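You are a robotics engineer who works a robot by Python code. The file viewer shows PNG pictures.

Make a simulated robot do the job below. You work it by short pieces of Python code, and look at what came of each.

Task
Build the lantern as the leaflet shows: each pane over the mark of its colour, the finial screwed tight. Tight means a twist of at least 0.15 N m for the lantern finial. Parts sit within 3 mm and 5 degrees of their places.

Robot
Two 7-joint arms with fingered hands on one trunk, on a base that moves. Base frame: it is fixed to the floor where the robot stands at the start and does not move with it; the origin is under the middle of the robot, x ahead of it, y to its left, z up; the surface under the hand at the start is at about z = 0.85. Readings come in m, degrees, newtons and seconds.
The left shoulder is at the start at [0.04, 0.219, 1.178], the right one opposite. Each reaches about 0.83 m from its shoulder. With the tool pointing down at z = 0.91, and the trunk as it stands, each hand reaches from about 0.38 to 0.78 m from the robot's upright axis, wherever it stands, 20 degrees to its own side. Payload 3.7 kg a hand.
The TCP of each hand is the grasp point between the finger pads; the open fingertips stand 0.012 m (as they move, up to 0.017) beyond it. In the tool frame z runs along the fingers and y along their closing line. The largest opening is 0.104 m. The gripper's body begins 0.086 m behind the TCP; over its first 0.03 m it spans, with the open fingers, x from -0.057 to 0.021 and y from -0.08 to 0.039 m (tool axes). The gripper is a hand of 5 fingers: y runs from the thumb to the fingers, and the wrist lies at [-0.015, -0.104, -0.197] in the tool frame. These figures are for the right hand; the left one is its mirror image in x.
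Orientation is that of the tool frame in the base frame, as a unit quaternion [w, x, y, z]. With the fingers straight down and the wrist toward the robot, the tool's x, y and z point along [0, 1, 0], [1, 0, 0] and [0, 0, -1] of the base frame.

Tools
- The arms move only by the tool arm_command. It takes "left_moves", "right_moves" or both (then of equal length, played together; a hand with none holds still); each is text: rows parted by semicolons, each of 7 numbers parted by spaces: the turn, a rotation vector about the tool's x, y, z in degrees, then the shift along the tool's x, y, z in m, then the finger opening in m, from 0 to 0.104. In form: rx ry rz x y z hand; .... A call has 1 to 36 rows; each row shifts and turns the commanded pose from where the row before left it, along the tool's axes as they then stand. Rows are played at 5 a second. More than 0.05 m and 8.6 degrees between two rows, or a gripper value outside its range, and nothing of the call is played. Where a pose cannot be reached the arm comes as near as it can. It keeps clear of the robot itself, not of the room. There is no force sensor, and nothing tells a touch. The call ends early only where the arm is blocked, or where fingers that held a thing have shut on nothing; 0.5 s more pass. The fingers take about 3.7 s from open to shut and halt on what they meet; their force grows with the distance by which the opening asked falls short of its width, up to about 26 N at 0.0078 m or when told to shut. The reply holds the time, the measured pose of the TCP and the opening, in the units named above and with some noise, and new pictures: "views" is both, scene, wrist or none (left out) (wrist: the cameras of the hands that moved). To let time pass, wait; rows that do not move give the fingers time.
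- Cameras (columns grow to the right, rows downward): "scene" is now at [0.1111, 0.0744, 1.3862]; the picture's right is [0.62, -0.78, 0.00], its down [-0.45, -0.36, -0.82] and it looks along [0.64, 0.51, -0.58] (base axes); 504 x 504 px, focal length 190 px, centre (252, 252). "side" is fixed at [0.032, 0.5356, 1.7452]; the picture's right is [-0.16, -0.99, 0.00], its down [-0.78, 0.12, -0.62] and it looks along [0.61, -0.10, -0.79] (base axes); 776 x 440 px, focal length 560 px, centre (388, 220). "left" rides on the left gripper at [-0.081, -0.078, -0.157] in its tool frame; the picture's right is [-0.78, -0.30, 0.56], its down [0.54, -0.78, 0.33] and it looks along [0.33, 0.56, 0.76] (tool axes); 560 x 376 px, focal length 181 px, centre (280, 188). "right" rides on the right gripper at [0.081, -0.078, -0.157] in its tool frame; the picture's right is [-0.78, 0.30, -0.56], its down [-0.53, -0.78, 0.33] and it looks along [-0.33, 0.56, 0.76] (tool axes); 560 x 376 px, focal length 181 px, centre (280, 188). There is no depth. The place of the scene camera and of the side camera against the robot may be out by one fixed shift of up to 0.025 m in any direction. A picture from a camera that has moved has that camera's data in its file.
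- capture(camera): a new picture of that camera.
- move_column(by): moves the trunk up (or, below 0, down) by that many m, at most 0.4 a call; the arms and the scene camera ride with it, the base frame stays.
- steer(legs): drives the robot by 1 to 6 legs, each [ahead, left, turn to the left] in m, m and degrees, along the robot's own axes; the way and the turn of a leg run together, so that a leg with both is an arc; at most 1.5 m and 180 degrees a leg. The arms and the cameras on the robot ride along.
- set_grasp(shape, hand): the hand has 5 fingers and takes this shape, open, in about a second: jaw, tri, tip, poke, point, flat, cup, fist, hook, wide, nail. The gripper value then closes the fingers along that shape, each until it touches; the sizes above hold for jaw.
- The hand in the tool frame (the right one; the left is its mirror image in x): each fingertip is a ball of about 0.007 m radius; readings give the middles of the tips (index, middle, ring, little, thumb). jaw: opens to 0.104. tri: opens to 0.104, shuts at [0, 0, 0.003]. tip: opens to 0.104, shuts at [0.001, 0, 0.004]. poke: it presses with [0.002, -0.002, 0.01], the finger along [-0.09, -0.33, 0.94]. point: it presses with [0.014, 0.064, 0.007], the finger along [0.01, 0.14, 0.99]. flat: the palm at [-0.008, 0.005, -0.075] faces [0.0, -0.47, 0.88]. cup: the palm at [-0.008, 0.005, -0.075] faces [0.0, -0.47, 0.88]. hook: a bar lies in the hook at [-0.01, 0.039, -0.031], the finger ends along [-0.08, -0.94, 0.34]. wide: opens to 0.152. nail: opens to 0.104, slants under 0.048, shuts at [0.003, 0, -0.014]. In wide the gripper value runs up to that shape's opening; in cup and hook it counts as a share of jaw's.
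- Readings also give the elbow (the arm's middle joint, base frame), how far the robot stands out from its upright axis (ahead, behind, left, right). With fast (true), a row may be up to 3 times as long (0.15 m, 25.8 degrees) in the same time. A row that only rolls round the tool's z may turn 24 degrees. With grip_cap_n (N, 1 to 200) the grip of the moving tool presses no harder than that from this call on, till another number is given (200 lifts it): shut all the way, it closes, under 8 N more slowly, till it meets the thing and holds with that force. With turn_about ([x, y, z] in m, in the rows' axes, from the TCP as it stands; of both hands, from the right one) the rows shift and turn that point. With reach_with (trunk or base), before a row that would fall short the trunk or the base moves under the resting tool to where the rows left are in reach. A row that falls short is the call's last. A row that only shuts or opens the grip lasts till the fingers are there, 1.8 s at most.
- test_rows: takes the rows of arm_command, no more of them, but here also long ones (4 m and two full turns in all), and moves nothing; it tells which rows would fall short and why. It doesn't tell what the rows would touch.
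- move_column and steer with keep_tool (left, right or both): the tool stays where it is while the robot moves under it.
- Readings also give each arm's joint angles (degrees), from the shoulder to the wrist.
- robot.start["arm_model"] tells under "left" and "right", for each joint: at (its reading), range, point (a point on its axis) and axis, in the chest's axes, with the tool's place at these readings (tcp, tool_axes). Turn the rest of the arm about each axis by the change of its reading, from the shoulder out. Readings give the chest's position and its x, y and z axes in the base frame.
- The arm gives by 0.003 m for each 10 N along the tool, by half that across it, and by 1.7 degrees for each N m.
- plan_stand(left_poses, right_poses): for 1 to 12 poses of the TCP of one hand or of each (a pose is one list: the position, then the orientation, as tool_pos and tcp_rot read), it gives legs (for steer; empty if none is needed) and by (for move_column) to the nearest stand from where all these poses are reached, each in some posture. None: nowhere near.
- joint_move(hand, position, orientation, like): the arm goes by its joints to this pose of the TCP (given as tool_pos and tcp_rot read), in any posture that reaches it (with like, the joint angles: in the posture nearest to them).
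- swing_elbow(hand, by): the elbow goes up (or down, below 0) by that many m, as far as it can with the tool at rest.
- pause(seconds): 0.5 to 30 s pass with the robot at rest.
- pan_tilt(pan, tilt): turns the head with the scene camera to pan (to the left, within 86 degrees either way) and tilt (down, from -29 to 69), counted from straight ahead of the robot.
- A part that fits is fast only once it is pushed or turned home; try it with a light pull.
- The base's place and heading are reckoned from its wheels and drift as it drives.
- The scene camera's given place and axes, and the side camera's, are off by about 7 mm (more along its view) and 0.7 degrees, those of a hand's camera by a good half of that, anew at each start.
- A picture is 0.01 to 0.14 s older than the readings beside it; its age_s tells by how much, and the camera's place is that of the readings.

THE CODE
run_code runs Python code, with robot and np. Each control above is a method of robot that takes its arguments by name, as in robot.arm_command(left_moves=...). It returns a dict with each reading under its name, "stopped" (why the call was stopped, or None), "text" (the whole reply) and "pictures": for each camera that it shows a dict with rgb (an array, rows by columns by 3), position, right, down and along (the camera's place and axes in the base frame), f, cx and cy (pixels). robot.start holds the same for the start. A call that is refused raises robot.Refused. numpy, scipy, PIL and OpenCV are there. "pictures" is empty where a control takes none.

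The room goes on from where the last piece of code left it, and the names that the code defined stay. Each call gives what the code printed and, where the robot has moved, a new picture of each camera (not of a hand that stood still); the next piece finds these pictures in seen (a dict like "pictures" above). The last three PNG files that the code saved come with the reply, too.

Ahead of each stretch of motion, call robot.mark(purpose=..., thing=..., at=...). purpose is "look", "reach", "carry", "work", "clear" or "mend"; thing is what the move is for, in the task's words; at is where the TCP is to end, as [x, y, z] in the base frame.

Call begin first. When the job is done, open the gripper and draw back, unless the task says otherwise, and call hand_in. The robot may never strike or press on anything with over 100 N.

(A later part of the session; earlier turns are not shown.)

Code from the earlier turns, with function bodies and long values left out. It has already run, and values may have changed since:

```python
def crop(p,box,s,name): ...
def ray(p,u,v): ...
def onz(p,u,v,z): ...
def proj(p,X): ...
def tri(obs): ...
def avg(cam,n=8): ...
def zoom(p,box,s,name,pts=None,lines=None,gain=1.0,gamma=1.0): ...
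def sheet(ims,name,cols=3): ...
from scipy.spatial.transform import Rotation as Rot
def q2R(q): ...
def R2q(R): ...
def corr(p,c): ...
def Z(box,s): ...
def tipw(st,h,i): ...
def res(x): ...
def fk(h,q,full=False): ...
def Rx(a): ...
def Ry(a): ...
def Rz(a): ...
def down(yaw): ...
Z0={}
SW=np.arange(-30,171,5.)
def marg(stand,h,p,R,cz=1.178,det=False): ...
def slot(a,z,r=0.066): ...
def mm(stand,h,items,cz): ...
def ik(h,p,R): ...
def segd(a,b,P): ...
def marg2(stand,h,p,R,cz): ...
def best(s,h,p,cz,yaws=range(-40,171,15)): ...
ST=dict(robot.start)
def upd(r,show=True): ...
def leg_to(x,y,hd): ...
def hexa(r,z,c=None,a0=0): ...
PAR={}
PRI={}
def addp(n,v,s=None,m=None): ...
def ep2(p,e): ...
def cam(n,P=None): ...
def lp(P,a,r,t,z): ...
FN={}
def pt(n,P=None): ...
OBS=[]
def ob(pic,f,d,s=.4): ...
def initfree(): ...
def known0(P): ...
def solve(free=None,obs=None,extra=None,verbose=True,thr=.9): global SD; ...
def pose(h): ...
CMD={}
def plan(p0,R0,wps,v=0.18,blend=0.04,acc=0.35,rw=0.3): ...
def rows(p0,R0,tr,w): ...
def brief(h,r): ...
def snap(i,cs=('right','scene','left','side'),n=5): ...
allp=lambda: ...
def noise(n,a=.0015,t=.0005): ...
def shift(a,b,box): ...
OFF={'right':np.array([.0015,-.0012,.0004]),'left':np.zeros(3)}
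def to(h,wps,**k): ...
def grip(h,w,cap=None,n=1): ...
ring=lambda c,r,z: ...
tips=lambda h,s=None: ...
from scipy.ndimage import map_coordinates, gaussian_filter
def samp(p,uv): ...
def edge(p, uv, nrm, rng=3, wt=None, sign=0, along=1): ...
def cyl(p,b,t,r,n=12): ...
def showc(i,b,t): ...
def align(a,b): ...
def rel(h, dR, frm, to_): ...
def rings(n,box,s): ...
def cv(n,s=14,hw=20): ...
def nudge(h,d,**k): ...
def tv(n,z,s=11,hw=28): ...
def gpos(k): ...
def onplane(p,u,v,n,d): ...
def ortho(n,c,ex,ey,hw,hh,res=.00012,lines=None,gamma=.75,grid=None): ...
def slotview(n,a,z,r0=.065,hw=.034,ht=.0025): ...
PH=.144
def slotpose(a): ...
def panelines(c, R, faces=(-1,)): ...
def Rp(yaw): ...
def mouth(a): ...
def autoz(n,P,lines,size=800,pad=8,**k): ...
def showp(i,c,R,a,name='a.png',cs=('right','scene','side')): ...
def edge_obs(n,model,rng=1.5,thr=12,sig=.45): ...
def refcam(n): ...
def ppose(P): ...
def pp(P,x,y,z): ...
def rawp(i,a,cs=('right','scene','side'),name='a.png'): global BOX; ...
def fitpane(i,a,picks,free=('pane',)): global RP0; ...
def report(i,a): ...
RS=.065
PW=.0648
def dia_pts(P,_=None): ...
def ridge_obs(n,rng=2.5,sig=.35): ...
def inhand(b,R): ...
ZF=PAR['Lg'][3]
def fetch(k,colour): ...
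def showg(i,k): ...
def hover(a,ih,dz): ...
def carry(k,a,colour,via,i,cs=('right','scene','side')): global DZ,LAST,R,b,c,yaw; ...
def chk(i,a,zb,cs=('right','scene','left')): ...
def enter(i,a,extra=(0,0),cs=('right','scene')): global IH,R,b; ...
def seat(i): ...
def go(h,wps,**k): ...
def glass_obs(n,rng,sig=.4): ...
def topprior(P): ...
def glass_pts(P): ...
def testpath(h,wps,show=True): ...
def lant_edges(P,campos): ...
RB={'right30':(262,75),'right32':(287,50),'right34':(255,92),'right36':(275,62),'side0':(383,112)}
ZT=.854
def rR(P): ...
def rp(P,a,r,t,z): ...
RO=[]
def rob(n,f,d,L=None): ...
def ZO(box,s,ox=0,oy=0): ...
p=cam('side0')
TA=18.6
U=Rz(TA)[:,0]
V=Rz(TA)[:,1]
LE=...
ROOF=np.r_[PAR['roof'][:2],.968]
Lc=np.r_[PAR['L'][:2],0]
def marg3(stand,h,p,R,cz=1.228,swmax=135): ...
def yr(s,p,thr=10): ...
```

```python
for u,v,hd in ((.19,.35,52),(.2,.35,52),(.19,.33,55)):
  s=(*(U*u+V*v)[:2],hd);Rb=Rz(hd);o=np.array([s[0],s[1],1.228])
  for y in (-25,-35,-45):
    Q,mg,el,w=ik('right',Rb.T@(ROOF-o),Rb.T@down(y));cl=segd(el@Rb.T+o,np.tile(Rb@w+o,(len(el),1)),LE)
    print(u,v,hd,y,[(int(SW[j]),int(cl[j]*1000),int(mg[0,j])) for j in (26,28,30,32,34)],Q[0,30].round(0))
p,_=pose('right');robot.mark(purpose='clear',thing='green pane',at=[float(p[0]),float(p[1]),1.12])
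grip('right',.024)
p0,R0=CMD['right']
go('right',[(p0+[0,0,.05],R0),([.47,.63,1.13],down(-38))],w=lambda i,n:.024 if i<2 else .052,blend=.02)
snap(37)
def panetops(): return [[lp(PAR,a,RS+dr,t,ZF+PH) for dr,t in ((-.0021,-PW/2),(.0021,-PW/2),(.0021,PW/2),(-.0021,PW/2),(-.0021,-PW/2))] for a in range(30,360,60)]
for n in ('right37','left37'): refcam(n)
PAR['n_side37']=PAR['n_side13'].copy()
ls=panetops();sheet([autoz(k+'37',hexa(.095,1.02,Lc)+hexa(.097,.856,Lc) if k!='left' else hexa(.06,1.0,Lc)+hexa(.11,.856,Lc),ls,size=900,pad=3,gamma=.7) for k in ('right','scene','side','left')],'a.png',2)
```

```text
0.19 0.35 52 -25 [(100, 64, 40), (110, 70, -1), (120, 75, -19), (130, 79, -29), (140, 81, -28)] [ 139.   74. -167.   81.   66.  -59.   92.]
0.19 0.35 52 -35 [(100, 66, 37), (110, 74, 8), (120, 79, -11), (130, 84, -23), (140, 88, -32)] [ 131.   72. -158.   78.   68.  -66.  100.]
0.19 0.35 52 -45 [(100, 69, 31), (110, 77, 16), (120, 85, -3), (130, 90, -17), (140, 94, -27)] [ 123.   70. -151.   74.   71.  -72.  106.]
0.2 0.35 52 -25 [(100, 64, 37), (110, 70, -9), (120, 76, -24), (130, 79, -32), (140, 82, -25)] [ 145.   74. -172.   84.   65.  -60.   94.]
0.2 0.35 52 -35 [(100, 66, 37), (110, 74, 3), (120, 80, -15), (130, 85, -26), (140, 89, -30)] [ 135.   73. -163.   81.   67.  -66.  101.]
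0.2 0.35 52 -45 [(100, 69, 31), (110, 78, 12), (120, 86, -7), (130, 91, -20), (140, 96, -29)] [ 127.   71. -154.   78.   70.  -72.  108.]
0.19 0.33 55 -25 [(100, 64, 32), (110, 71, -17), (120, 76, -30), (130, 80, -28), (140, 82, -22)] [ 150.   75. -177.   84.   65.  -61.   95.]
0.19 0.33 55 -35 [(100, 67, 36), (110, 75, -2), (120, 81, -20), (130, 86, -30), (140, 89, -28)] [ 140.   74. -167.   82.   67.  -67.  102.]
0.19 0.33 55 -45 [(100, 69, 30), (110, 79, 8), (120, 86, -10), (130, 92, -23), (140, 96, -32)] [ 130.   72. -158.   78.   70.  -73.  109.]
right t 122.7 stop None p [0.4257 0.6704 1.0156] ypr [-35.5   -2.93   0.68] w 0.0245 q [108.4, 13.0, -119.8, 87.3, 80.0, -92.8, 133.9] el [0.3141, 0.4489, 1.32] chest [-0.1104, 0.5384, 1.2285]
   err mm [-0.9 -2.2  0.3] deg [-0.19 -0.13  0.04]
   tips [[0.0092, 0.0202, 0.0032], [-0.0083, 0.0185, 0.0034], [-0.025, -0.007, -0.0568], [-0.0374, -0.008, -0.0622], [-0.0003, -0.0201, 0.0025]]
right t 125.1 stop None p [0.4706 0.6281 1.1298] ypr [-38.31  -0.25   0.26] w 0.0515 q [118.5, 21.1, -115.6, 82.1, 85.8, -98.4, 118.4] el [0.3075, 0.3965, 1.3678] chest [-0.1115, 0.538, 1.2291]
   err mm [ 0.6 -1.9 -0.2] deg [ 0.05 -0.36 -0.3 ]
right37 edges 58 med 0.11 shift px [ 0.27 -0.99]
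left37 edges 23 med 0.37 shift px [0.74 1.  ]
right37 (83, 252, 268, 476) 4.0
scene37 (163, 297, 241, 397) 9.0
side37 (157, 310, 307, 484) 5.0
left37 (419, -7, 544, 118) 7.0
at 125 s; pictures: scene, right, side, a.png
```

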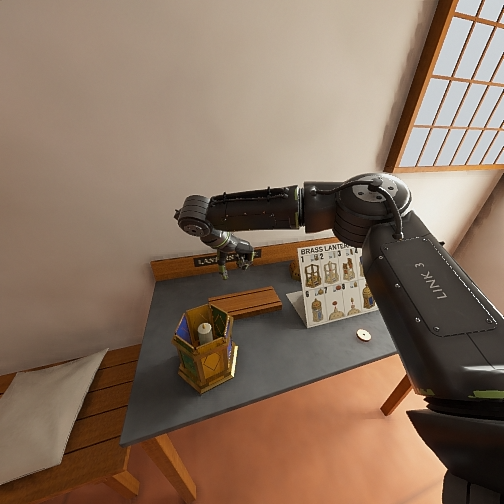

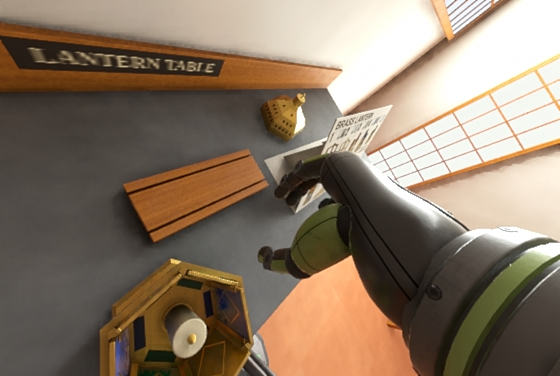

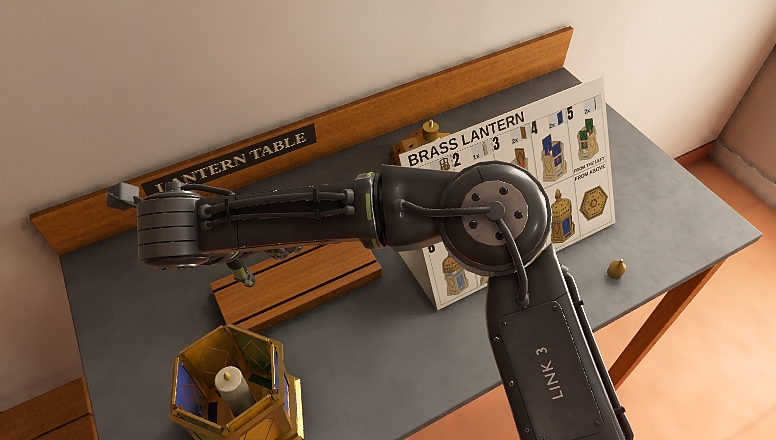

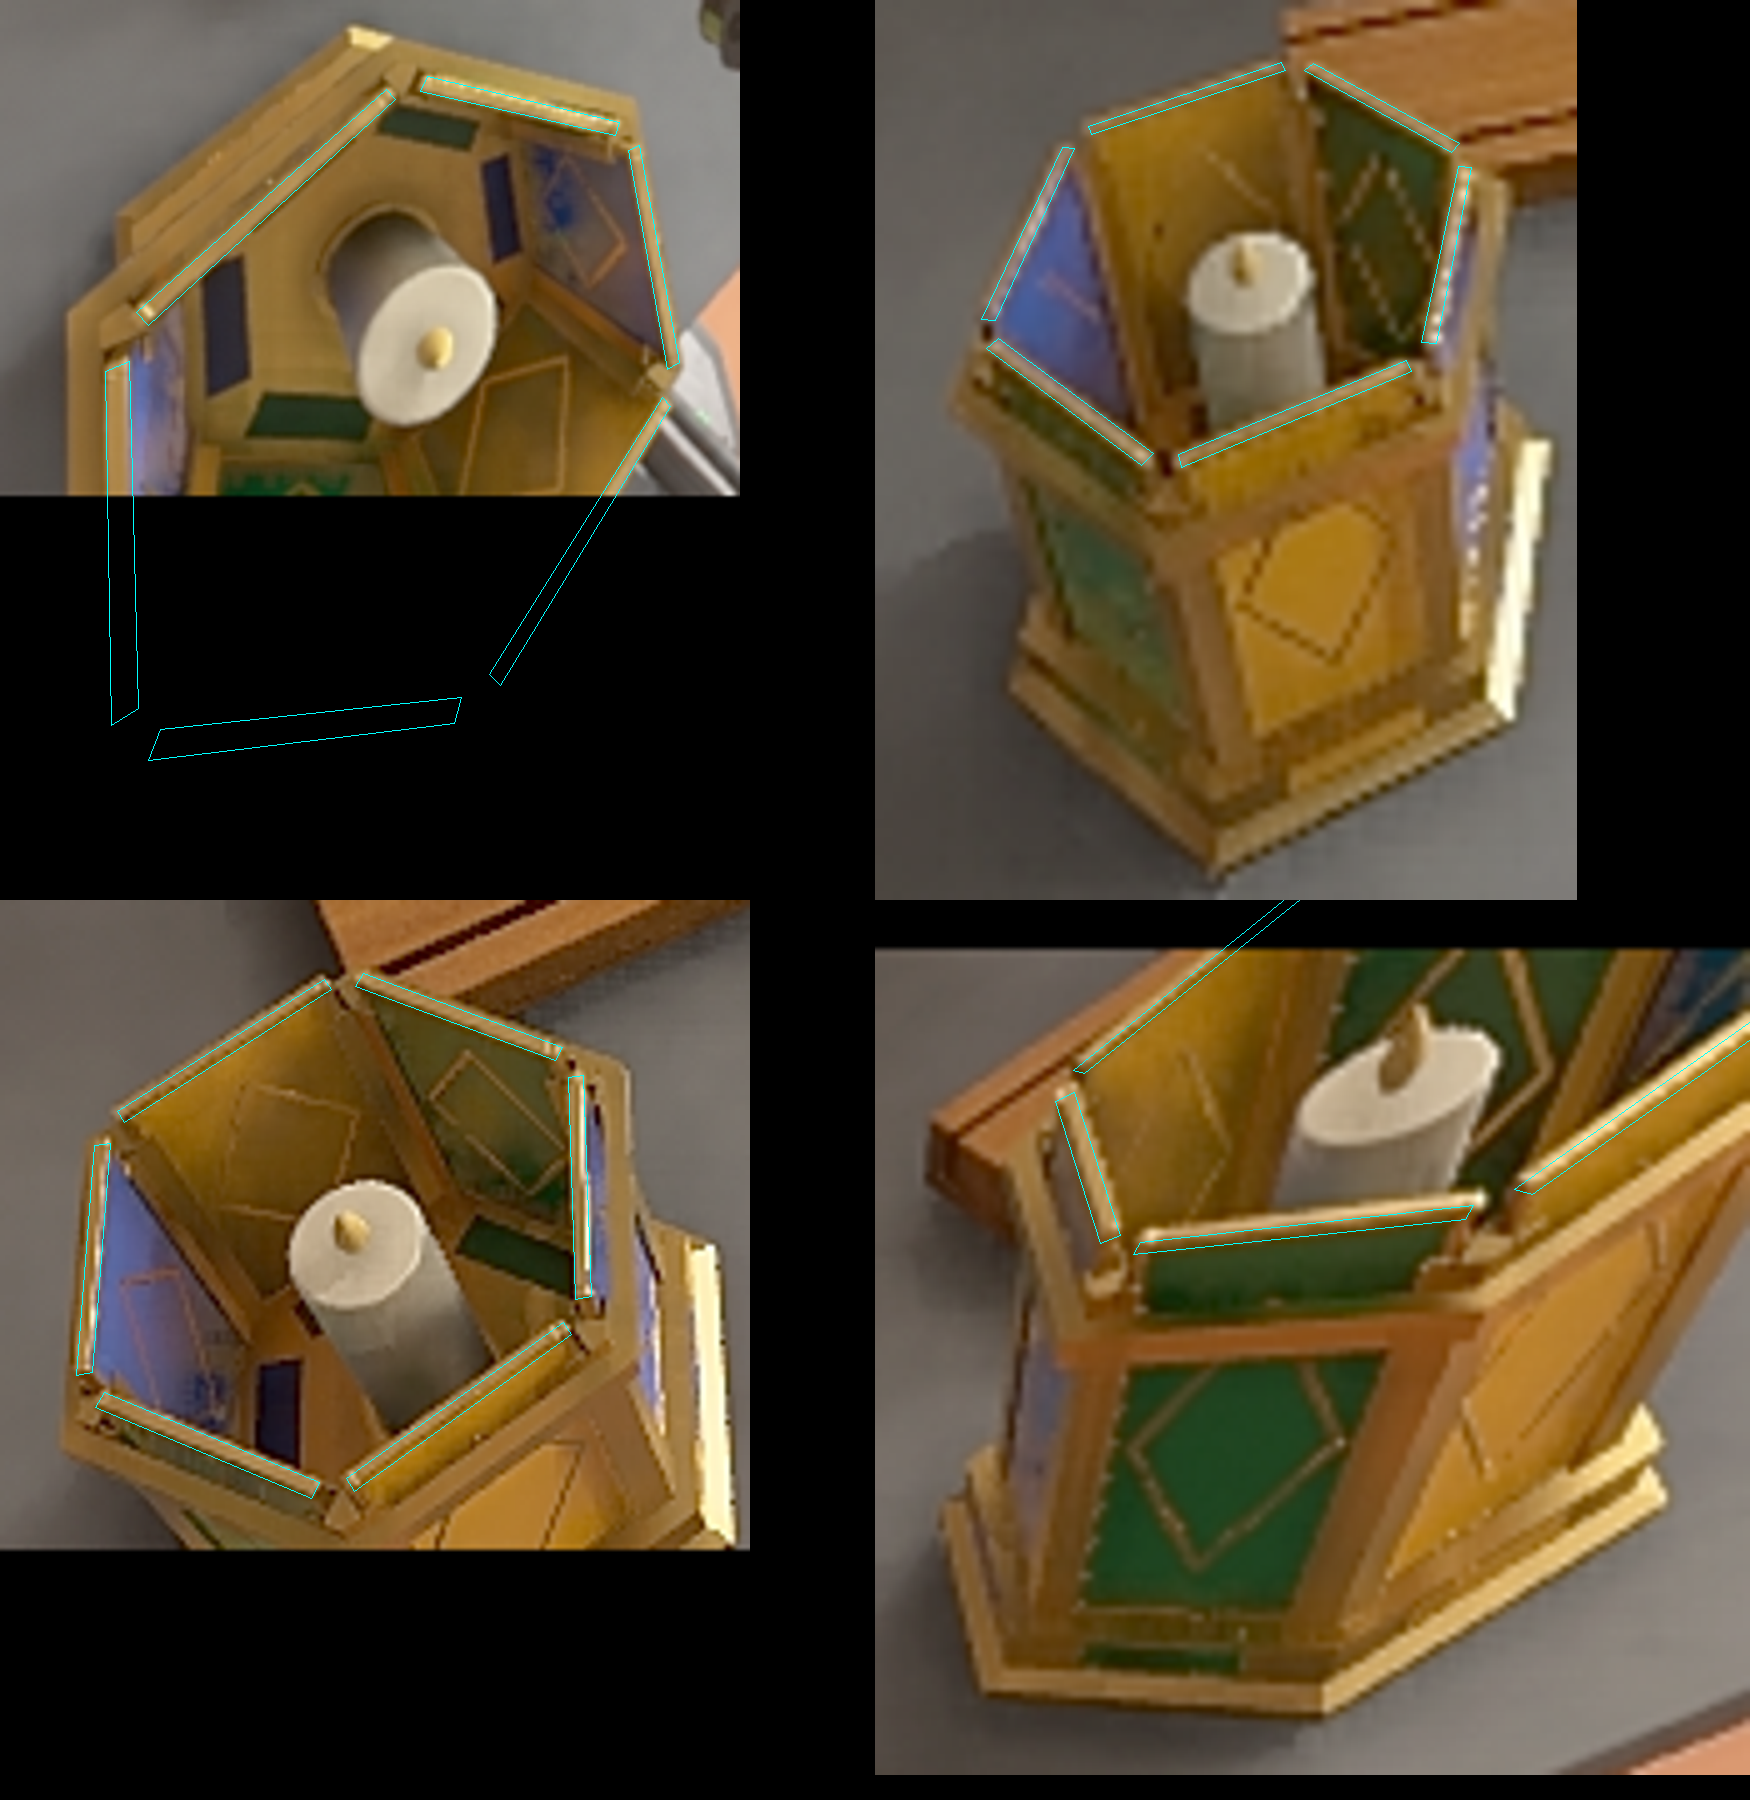

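```python
robot.mark(purpose='reach',thing='roof',at=[float(x) for x in ROOF])
s=U*.19+V*.35;L=leg_to(s[0],s[1],50);print(s,L)
r=upd(robot.steer(legs=[L]))
CMD.pop('right',None)
```

```text
[0.0684 0.3923 0.    ] [0.05038400610715983, -0.22657290157617385, 22.8]
time: 127.5
left_tool_pos: [-0.0664, 0.8383, 1.2437]
left_tcp_rot: [0.0, 0.347, 0.938, -0.001]
left_width: 0.1037
left_shape: jaw
left_fingertips: [[-0.0052, 0.0583, 0.0034], [0.0106, 0.0588, 0.0038], [0.0283, 0.0598, 0.0012], [0.0438, 0.0572, -0.019], [0.0003, -0.0588, 0.0013]]
left_joint angles: [67.3, 121.0, -25.3, 127.9, 116.3, -80.7, 21.0]
left_elbow: [-0.3741, 0.6368, 1.3034]
right_tool_pos: [0.5731, 0.6962, 1.1294]
right_tcp_rot: [0.0, 0.799, 0.602, 0.003]
right_width: 0.0515
right_shape: tri
right_fingertips: [[0.0082, 0.033, 0.0044], [-0.0078, 0.033, 0.0038], [-0.0257, -0.0082, -0.0553], [-0.0374, -0.008, -0.0622], [0.0, -0.0343, 0.0024]]
right_joint angles: [118.5, 21.1, -115.6, 82.1, 85.8, -98.4, 118.4]
right_elbow: [0.5102, 0.4212, 1.3691]
trunk travel left (down, up): [-0.466, 0.005]
robot x, y, heading: [0.067, 0.3903, 49.3]
stands out: [0.601, 0.293, 0.571, 0.393]
chest position: [0.0693, 0.3922, 1.2273]
chest axes: [[0.6499, 0.7601, -0.0016], [-0.7601, 0.6499, -0.0003], [0.0008, 0.0014, 1.0]]
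head pan, tilt: [-25.0, 30.0]
at 127 s; pictures: scene, right, left, side
```

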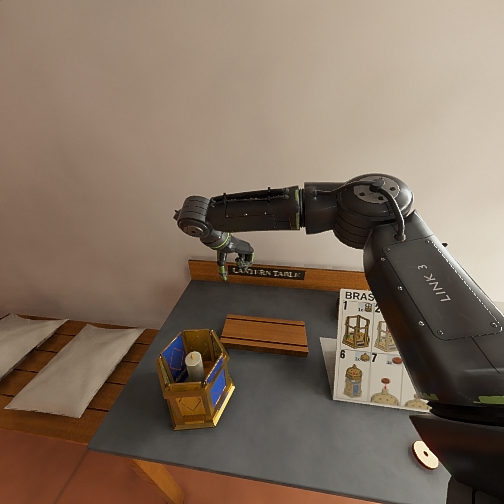

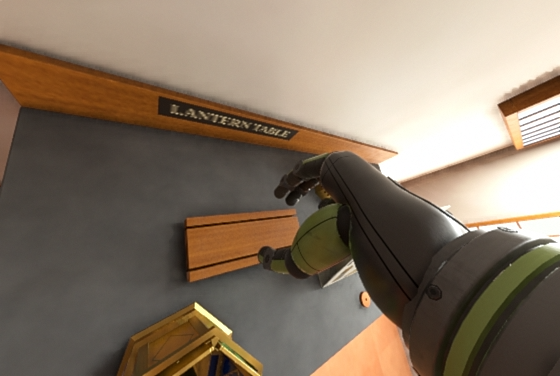

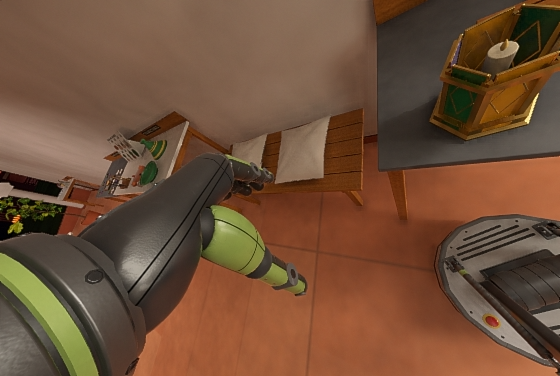

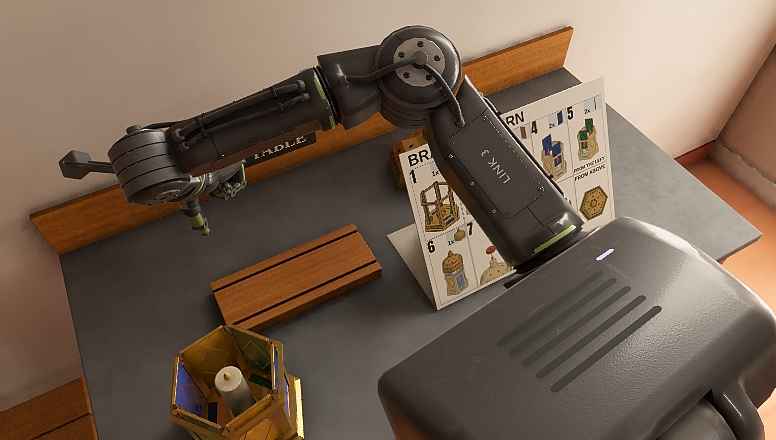

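```python
PAR['scene2']=PAR['scene1'].copy();PRI['scene2']=(PAR['scene1'].copy(),np.array([.001]*3+[.003]*3))
addp('E2',[0,0,0],[.02,.02,2])
EP=2;snap(38);EP=1
mp=[pt(n) for n in ['rail%d'%k for k in range(6)]+['base%d'%k for k in range(6)]+['rackT','lback','lBL','lTL','washer']]
zoom(cam('scene38'),(145,280,445,480),6,'a.png',pts=mp,gamma=.7)
zoom(cam('left38'),(420,0,560,145),7,'b.png',pts=mp,gamma=.7)
zoom(cam('right38'),(110,250,390,376),6,'c.png',pts=mp,gamma=.7)
```

```text
at 127 s; pictures: a.png, b.png, c.png
```

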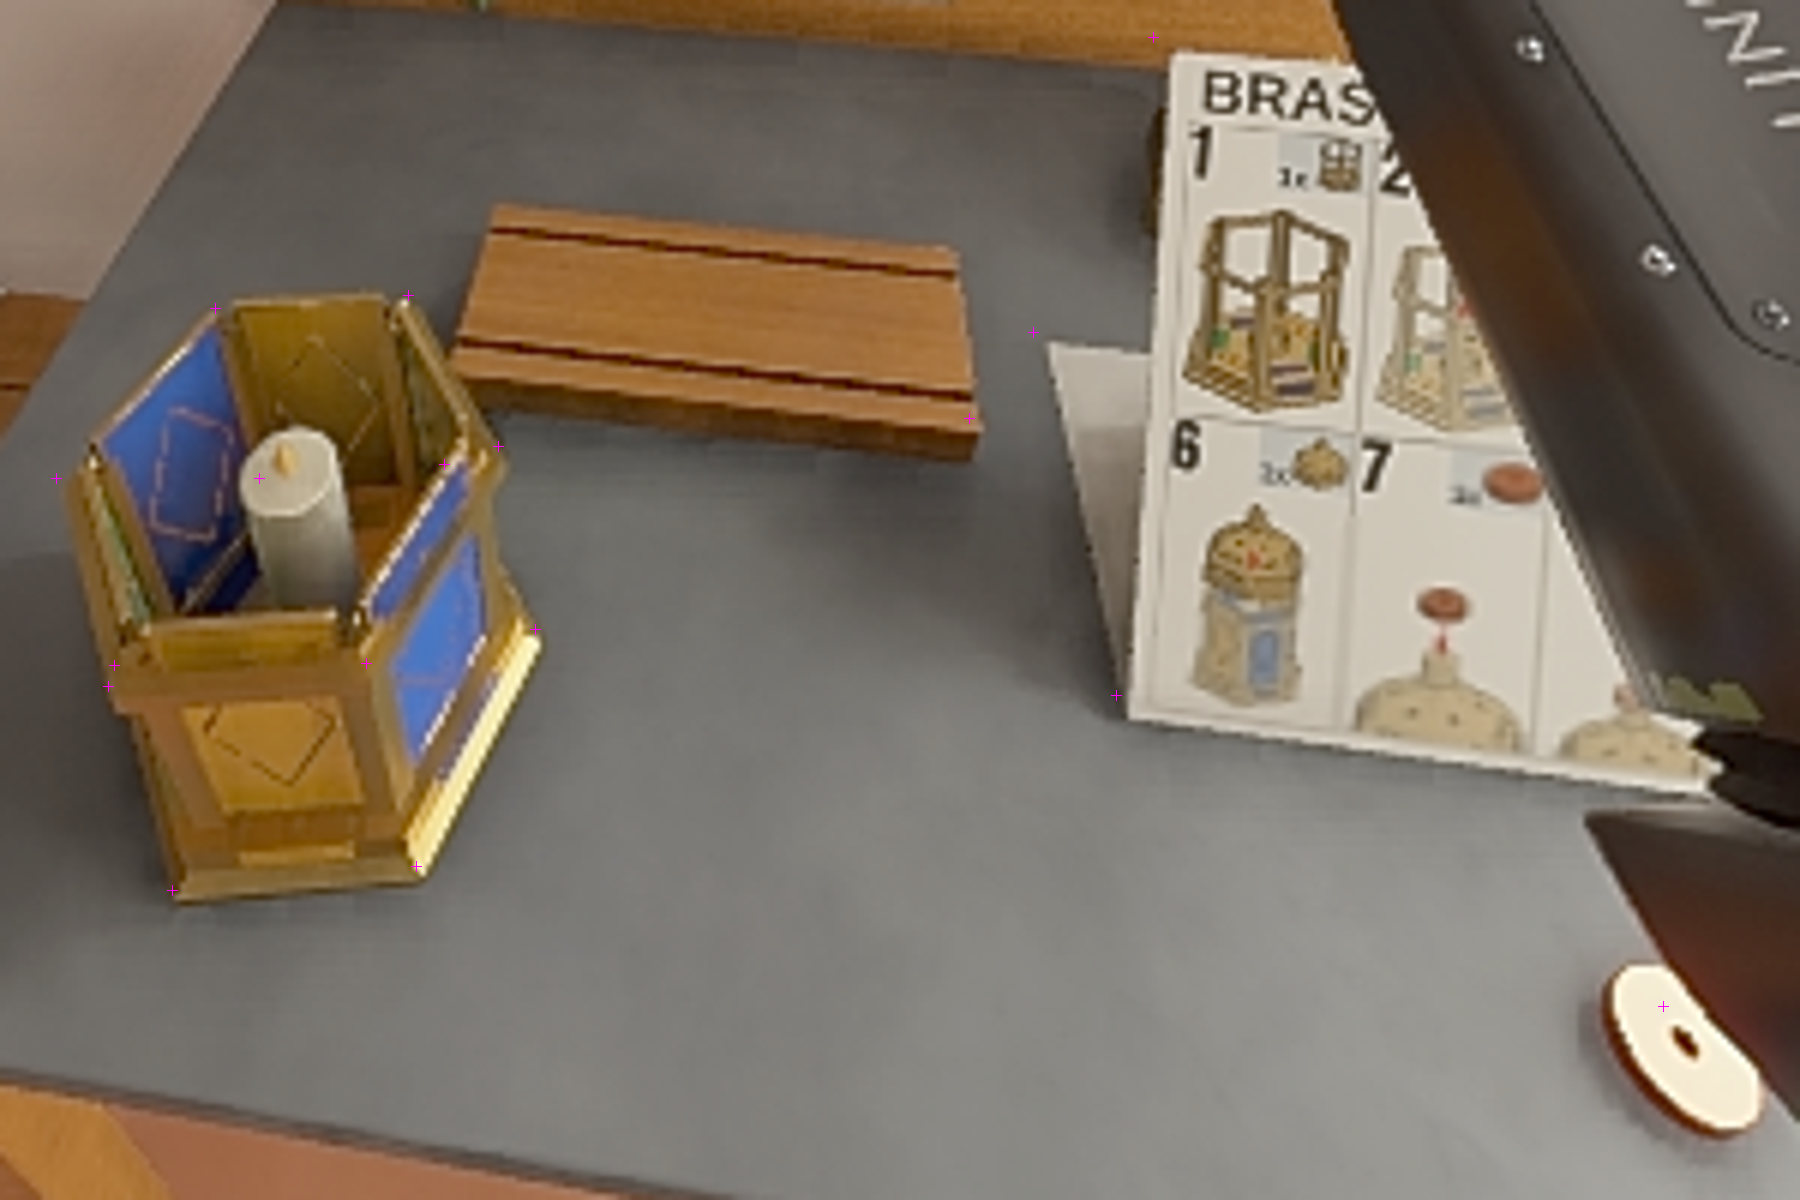

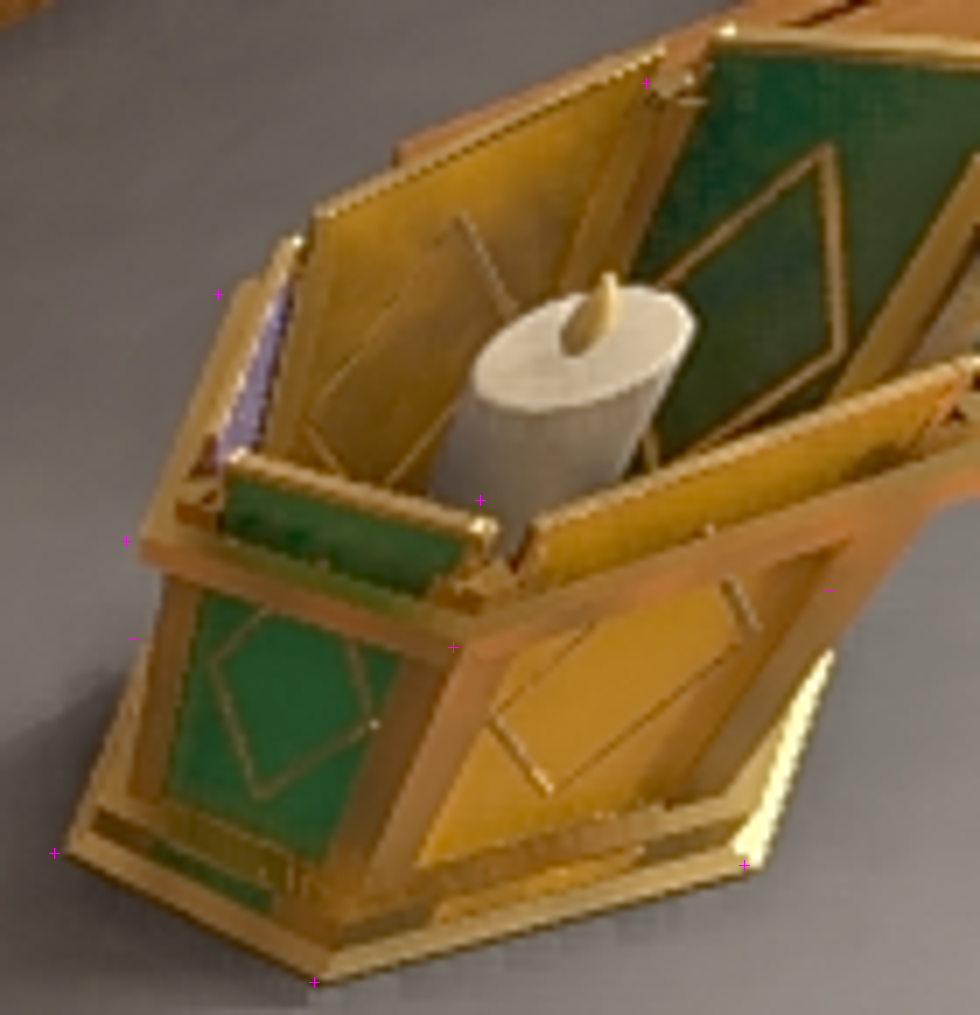

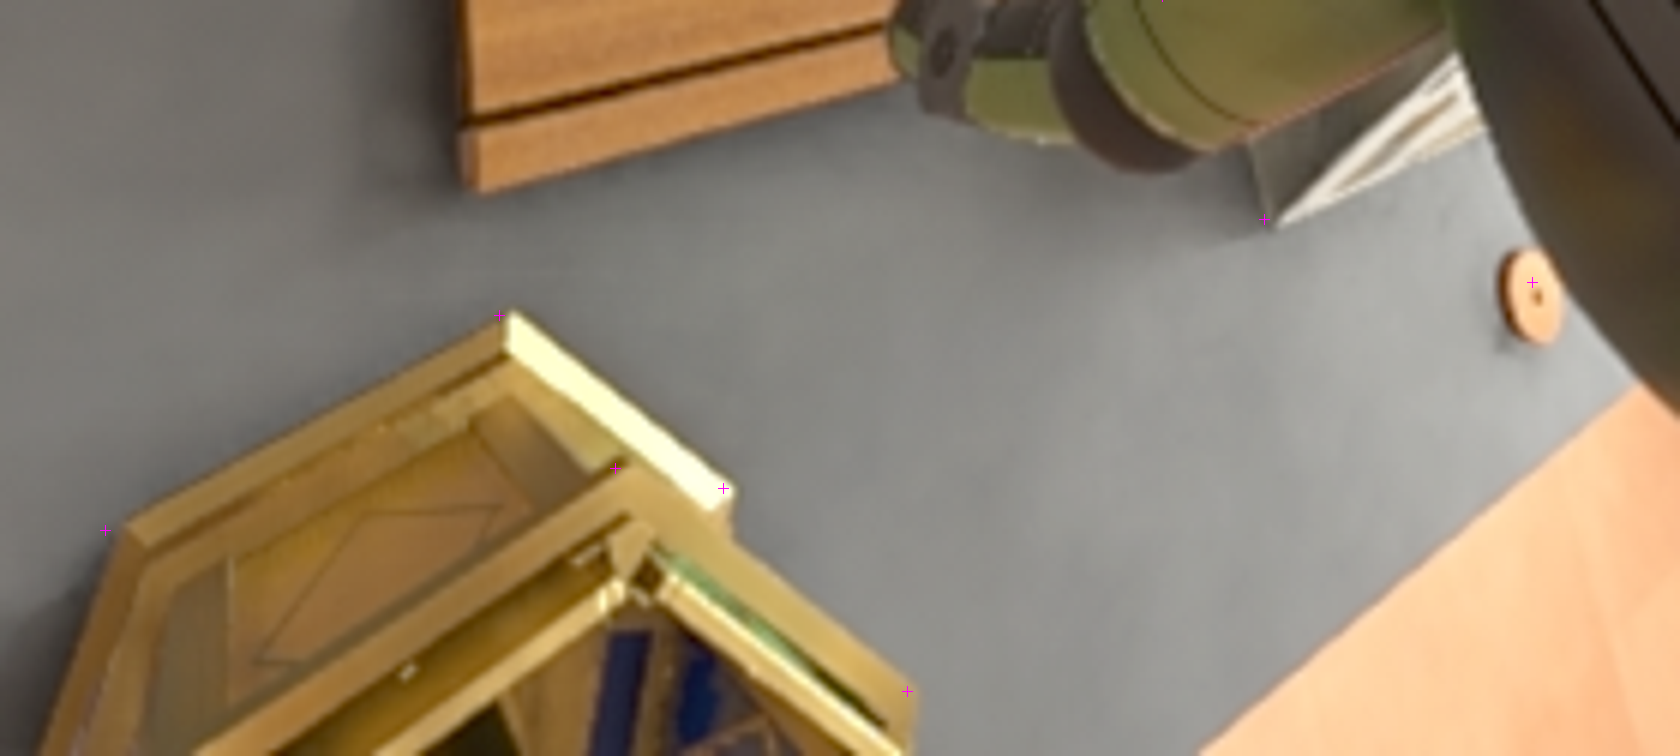

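```python
n0=len(OBS)
ob('scene38',Z((145,280),6),{'base3':(178,900),'base4':(425,878),'base5':(543,642),'rail2':(66,477),'rail5':(510,455),'rackT':(982,432),'lback':(1048,343),'lBL':(1127,717),'lTL':(1174,53),'washer':(1686,1042)})
ob('left38',Z((420,0),7),{'base2':(68,848),'base3':(326,981),'base4':(762,866),'rail2':(140,535),'rail1':(238,283)})
ob('right38',Z((110,250),6),{'base1':(122,527),'base0':(512,310),'base5':(738,492),'rail5':(920,695),'lBL':(1272,230),'washer':(1537,296)},.5)
for n in ('right38','left38','scene38'): noise(n,.0015,.0007)
solve(['E2','scene2','n_right38','n_left38','n_scene38'],OBS[n0:],[]);print(PAR['E2'],SD['E2'],PAR['scene2']-PAR['scene1'])
e=PAR['E2'];cc_=np.array([.4,.6,0]);Ri=Rz(-e[2]);ti=-Ri@[e[0],e[1],0]
tr=lambda X:Ri@(X-cc_)+cc_+ti
for k in PAR:
    if k.startswith('p_'): PAR[k]=tr(PAR[k])
PAR['L']=np.r_[tr(np.r_[PAR['L'][:2],0])[:2],PAR['L'][2]-e[2]]
PAR['roof']=np.r_[tr(PAR['roof'][:3]),PAR['roof'][3]-e[2],0,0];PRI['roof']=(PAR['roof'].copy(),PRI['roof'][1])
e0=PAR['E0'];addp('E0',np.r_[(Ri@[e0[0],e0[1],0]+ti)[:2],e0[2]-e[2]],[.03,.03,2]);addp('E1',np.r_[ti[:2],-e[2]],[.03,.03,2]);EP=2
Lc=np.r_[PAR['L'][:2],0];ROOF=np.r_[PAR['roof'][:2],.968];TA=18.6-e[2];U=Rz(TA)[:,0];V=Rz(TA)[:,1]
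LE=np.array([pt('lTL')+(pt('lTR')-pt('lTL'))*t+(pt('lBL')-pt('lTL'))*s for t in np.linspace(0,1,41) for s in (0,.15,.3,.5,.75)])
print(PAR['L'],PAR['roof'],pt('washer'),pt('fintip'),pt('lTL'),proj(cam('scene38'),pt('washer'))-Z((145,280),6)(1686,1042),proj(cam('side0'),pt('washer')))
RG=down(-45)
testpath('right',[([.77,.5,1.14],down(-30)),(ROOF+[0,0,.12],RG),(ROOF+[0,0,.06],RG),(ROOF,RG),(ROOF+[0,0,.05],RG),(U*.88+V*.28+[0,0,1.1],down(-5)),(Lc+[0,0,1.17],down(71)),(Lc+[0,0,1.115],down(71))])
```

```text
cost 9.240760098797537 69
  big scene38 rail2 [0.  1.1]
  big right38 base0 [0.1 0.9]
  big right38 base5 [-0.9 -0. ]
[0.0012 0.0036 0.6861] [0.0008 0.0008 0.101 ] [ 0.0001  0.     -0.0004 -0.0016 -0.0016  0.0002]
[ 0.3695  0.7025 -1.3829] [0.846  0.301  0.8536 2.5606 0.     0.    ] [0.4741 0.1669 0.8632] [0.5181 0.0126 0.8962] [0.6455 0.4084 1.1168] [0.1423 0.0861] [546.4508 303.6403]
every row is in reach
at 127 s; pictures: scene, side
```

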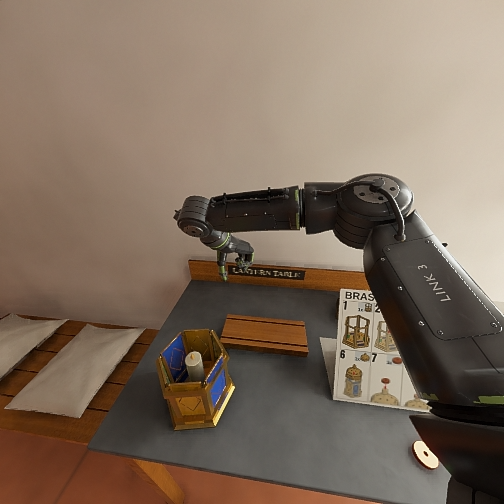

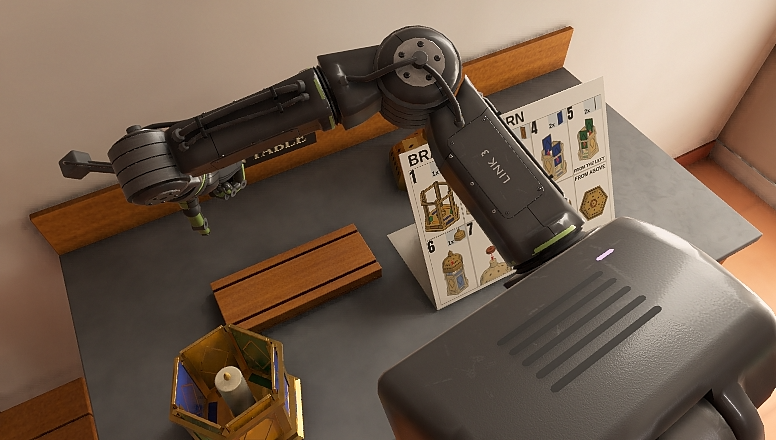

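```python
OFF['right']=np.zeros(3)
to('right',[([.78,.49,1.13],down(-35)),(ROOF+[0,0,.10],RG),(ROOF+[0,0,.055],RG)],blend=[.08,.03],v=.18)
snap(39)
def clear():
    p,R=pose('right');w=p+R@Z0['right']['w'];el=np.array(ST['right_elbow'])
    print('forearm axis to leaflet',segd(el,w,LE)[0].round(3),'wrist',w.round(3))
clear()
def roofl(P=None):
    P=PAR if P is None else P
    return [[pt('v%d'%(k%6),P) for k in range(7)],[rp(P,a,.016,0,P['Rg'][9]) for a in range(0,361,15)]]
HN=[n for n in FN if n[0]=='h']
def showr(n,size=1000,extra=[]):
    p=cam(n);vis=[pt(h) for h in HN if (rR(PAR)@Rz(30+60*int(h[1]))@{'5':[.93,0,.37],'3':[.82,0,.57],'1':[.6,0,.8]}[h[2]])@(p['position']-pt(h))>0]
    return autoz(n,roofl()[0]+[pt('stud')],roofl()+extra,size=size,pts=vis+[pt('stud')],gamma=.8)
showr('right39',1200).save('a.png')
```

```text
right t 132.2 stop None p [0.8438 0.3031 1.0225] ypr [-44.82   0.17   0.19] w 0.0515 q [113.6, 74.0, -123.3, 76.1, 61.9, -85.3, 98.3] el [0.555, 0.1588, 1.2608] chest [0.0698, 0.39, 1.228]
   err mm [-2.2  2.1 -0.5] deg [ 0.26 -0.02  0.18]
forearm axis to leaflet 0.117 wrist [0.759 0.365 1.22 ]
right39 (163, 185, 277, 296) 10.5
at 132 s; pictures: scene, right, side, a.png
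```

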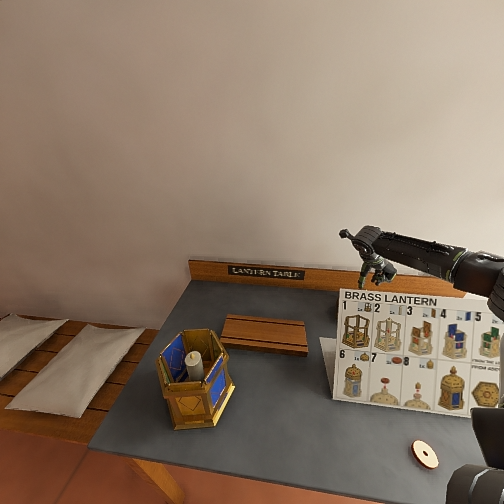

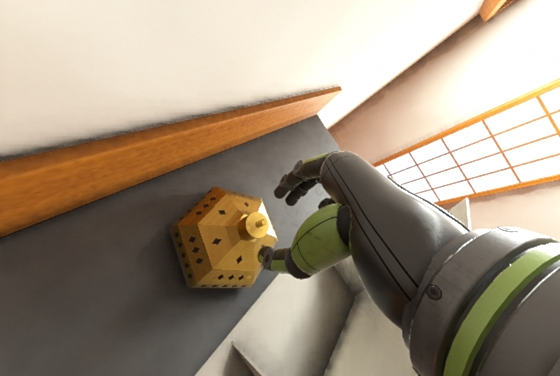

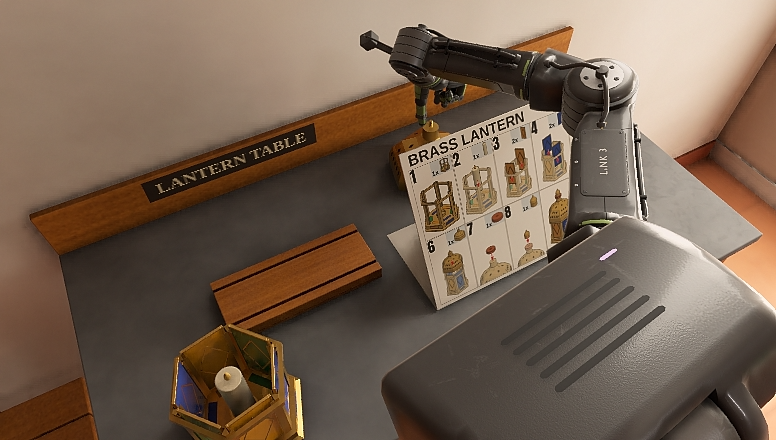

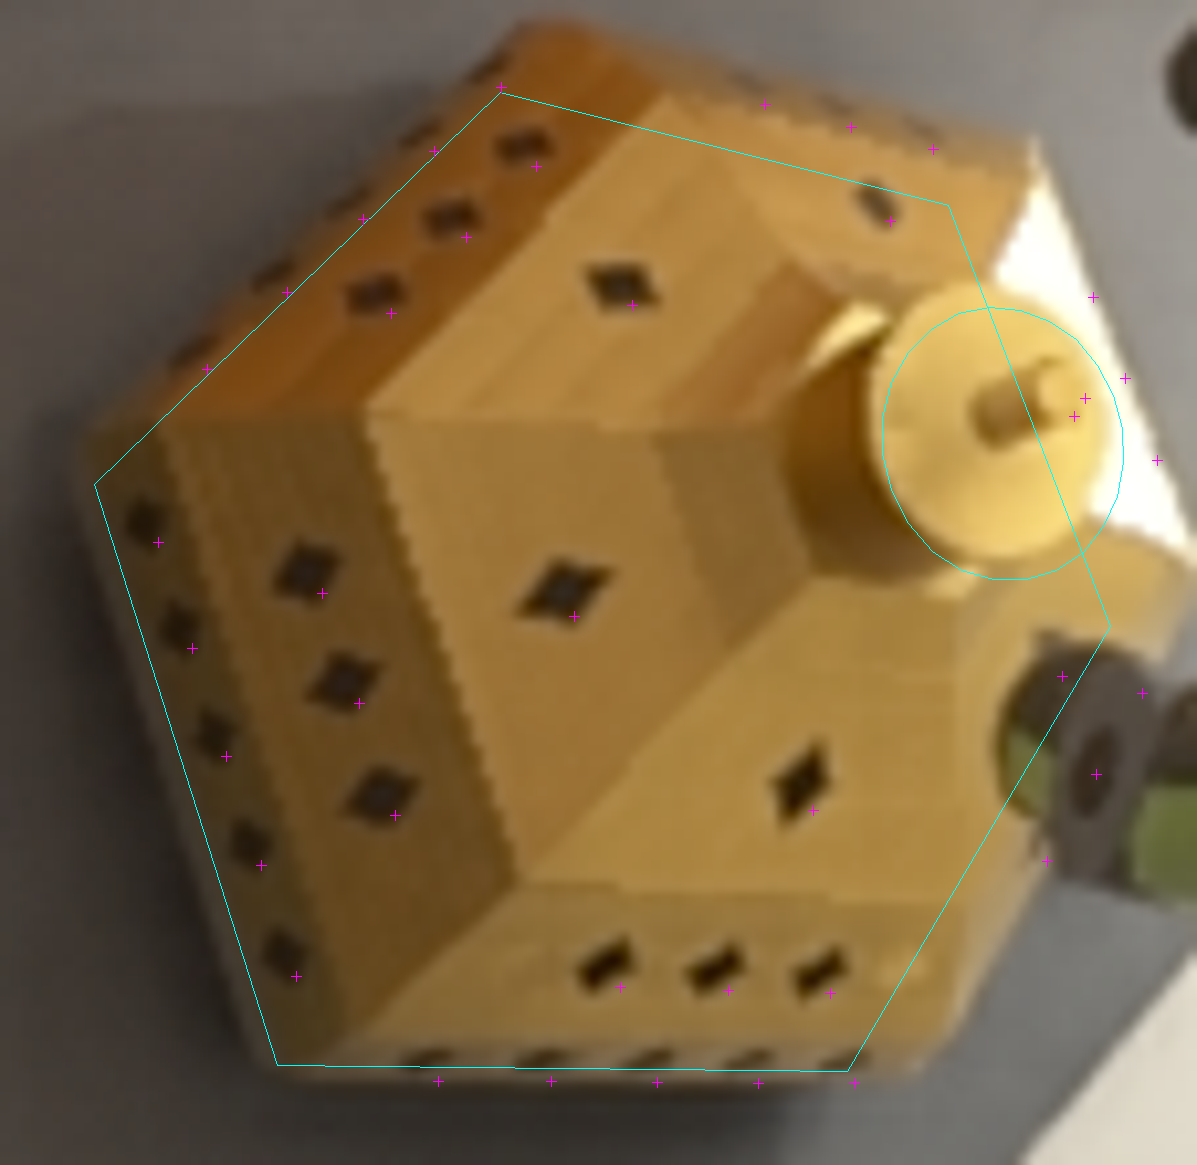

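```python
def holes(n,off=(0,0),mincos=.3,rad=2.6,skip=()):
    p=cam(n);g=p['rgb'].astype(float).sum(2);out=[]
    for h in HN:
        if h in skip: continue
        nn=rR(PAR)@Rz(30+60*int(h[1]))@{'5':[.93,0,.37],'3':[.82,0,.57],'1':[.6,0,.8]}[h[2]];d=p['position']-pt(h)
        if nn@d/np.linalg.norm(d)<mincos: continue
        uv=proj(p,pt(h))+off;uv0=uv.copy();rr=max(2,.0052*p['f']/(-d@p['along']))
        if not(6<uv[0]<g.shape[1]-6 and 6<uv[1]<g.shape[0]-6): continue
        s=np.arange(-rr,rr+.01,.2);X,Y=np.meshgrid(s,s);D=np.hypot(X,Y)
        for it in range(6):
            I=map_coordinates(g,[uv[1]+Y-.5,uv[0]+X-.5],order=1);bg=np.median(I[(D>rr*.8)&(D<=rr)]);mn=I[D<rr].min()
            w=np.clip((bg*.6+mn*.4)-I,0,None)*(D<rr)
            if w.sum()==0: break
            uv=uv+[(w*X).sum()/w.sum(),(w*Y).sum()/w.sum()]
        col=samp(p,uv+np.array([[rr,0],[-rr,0],[0,rr],[0,-rr]]))
        if mn<.8*bg and np.linalg.norm(uv-uv0)<rad and (col[:,0]>col[:,2]*1.25).all(): out.append((n,h,uv,.25))
    return out
noise('right39');ho=holes('right39',(-1.4,-2.1));print(len(ho))
L2=[];rob('right39',Z((163,185),10.5),dict(knob=(992,418),stud=(1058,392)),L2)
addp('n_side0',np.zeros(6),[.0015]*3+[.001]*3)
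solve(['roof','Rg','n_right32','n_right34','n_right36','n_side0'],RO+ho+L2,[],True,.7)
print(PAR['roof'],PAR['Rg']);del PAR['n_side0']
solve(['roof'],ho+L2,[],True,.7);print(PAR['roof'],SD['roof'])
kn=pt('knob');pm,_=pose('right');OFF['right']=pm-CMD['right'][0]
g=kn+RG@[.0005,0,0]-[0,0,.0095];print(g,g-pm)
to('right',[(g+[0,0,.035],RG),(g,RG)],v=.06,blend=.008)
snap(40);clear()
sheet([showr('right40',900),zoom(cam('side40'),(370,40,620,200),4,None,pts=tips('right'))],'a.png',1)
```

```text
23
cost 29.28750473996749 240
  big right32 v2 [-0.7 -0.5]
  big right32 stud [-0.1 -0.7]
  big right36 v1 [ 0.1 -0.8]
[0.8491 0.3016 0.8528 2.7469 0.0038 0.0044] [0.0862 0.0737 0.0349 0.0146 0.0614 0.0571 0.0145 0.0394 0.0785 0.1237
 0.14  ]
cost 2.095271282879895 56
[0.8491 0.3016 0.8529 2.7567 0.0015 0.0017] [0.0001 0.0001 0.0004 0.091  0.0491 0.0485]
[0.8495 0.302  0.9671] [ 0.0057 -0.0011 -0.0554]
right t 133.9 stop None p [0.8511 0.3021 0.9655] ypr [-44.82   0.17   0.19] w 0.0515 q [104.8, 72.0, -123.7, 72.5, 62.7, -77.3, 101.9] el [0.5571, 0.1707, 1.2461] chest [0.0699, 0.39, 1.228]
   err mm [-0.6  2.2 -2.1] deg [ 0.26 -0.02  0.18]
forearm axis to leaflet 0.075 wrist [0.766 0.364 1.163]
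right40 (166, 177, 302, 303) 6.5
at 134 s; pictures: scene, right, side, a.png
```

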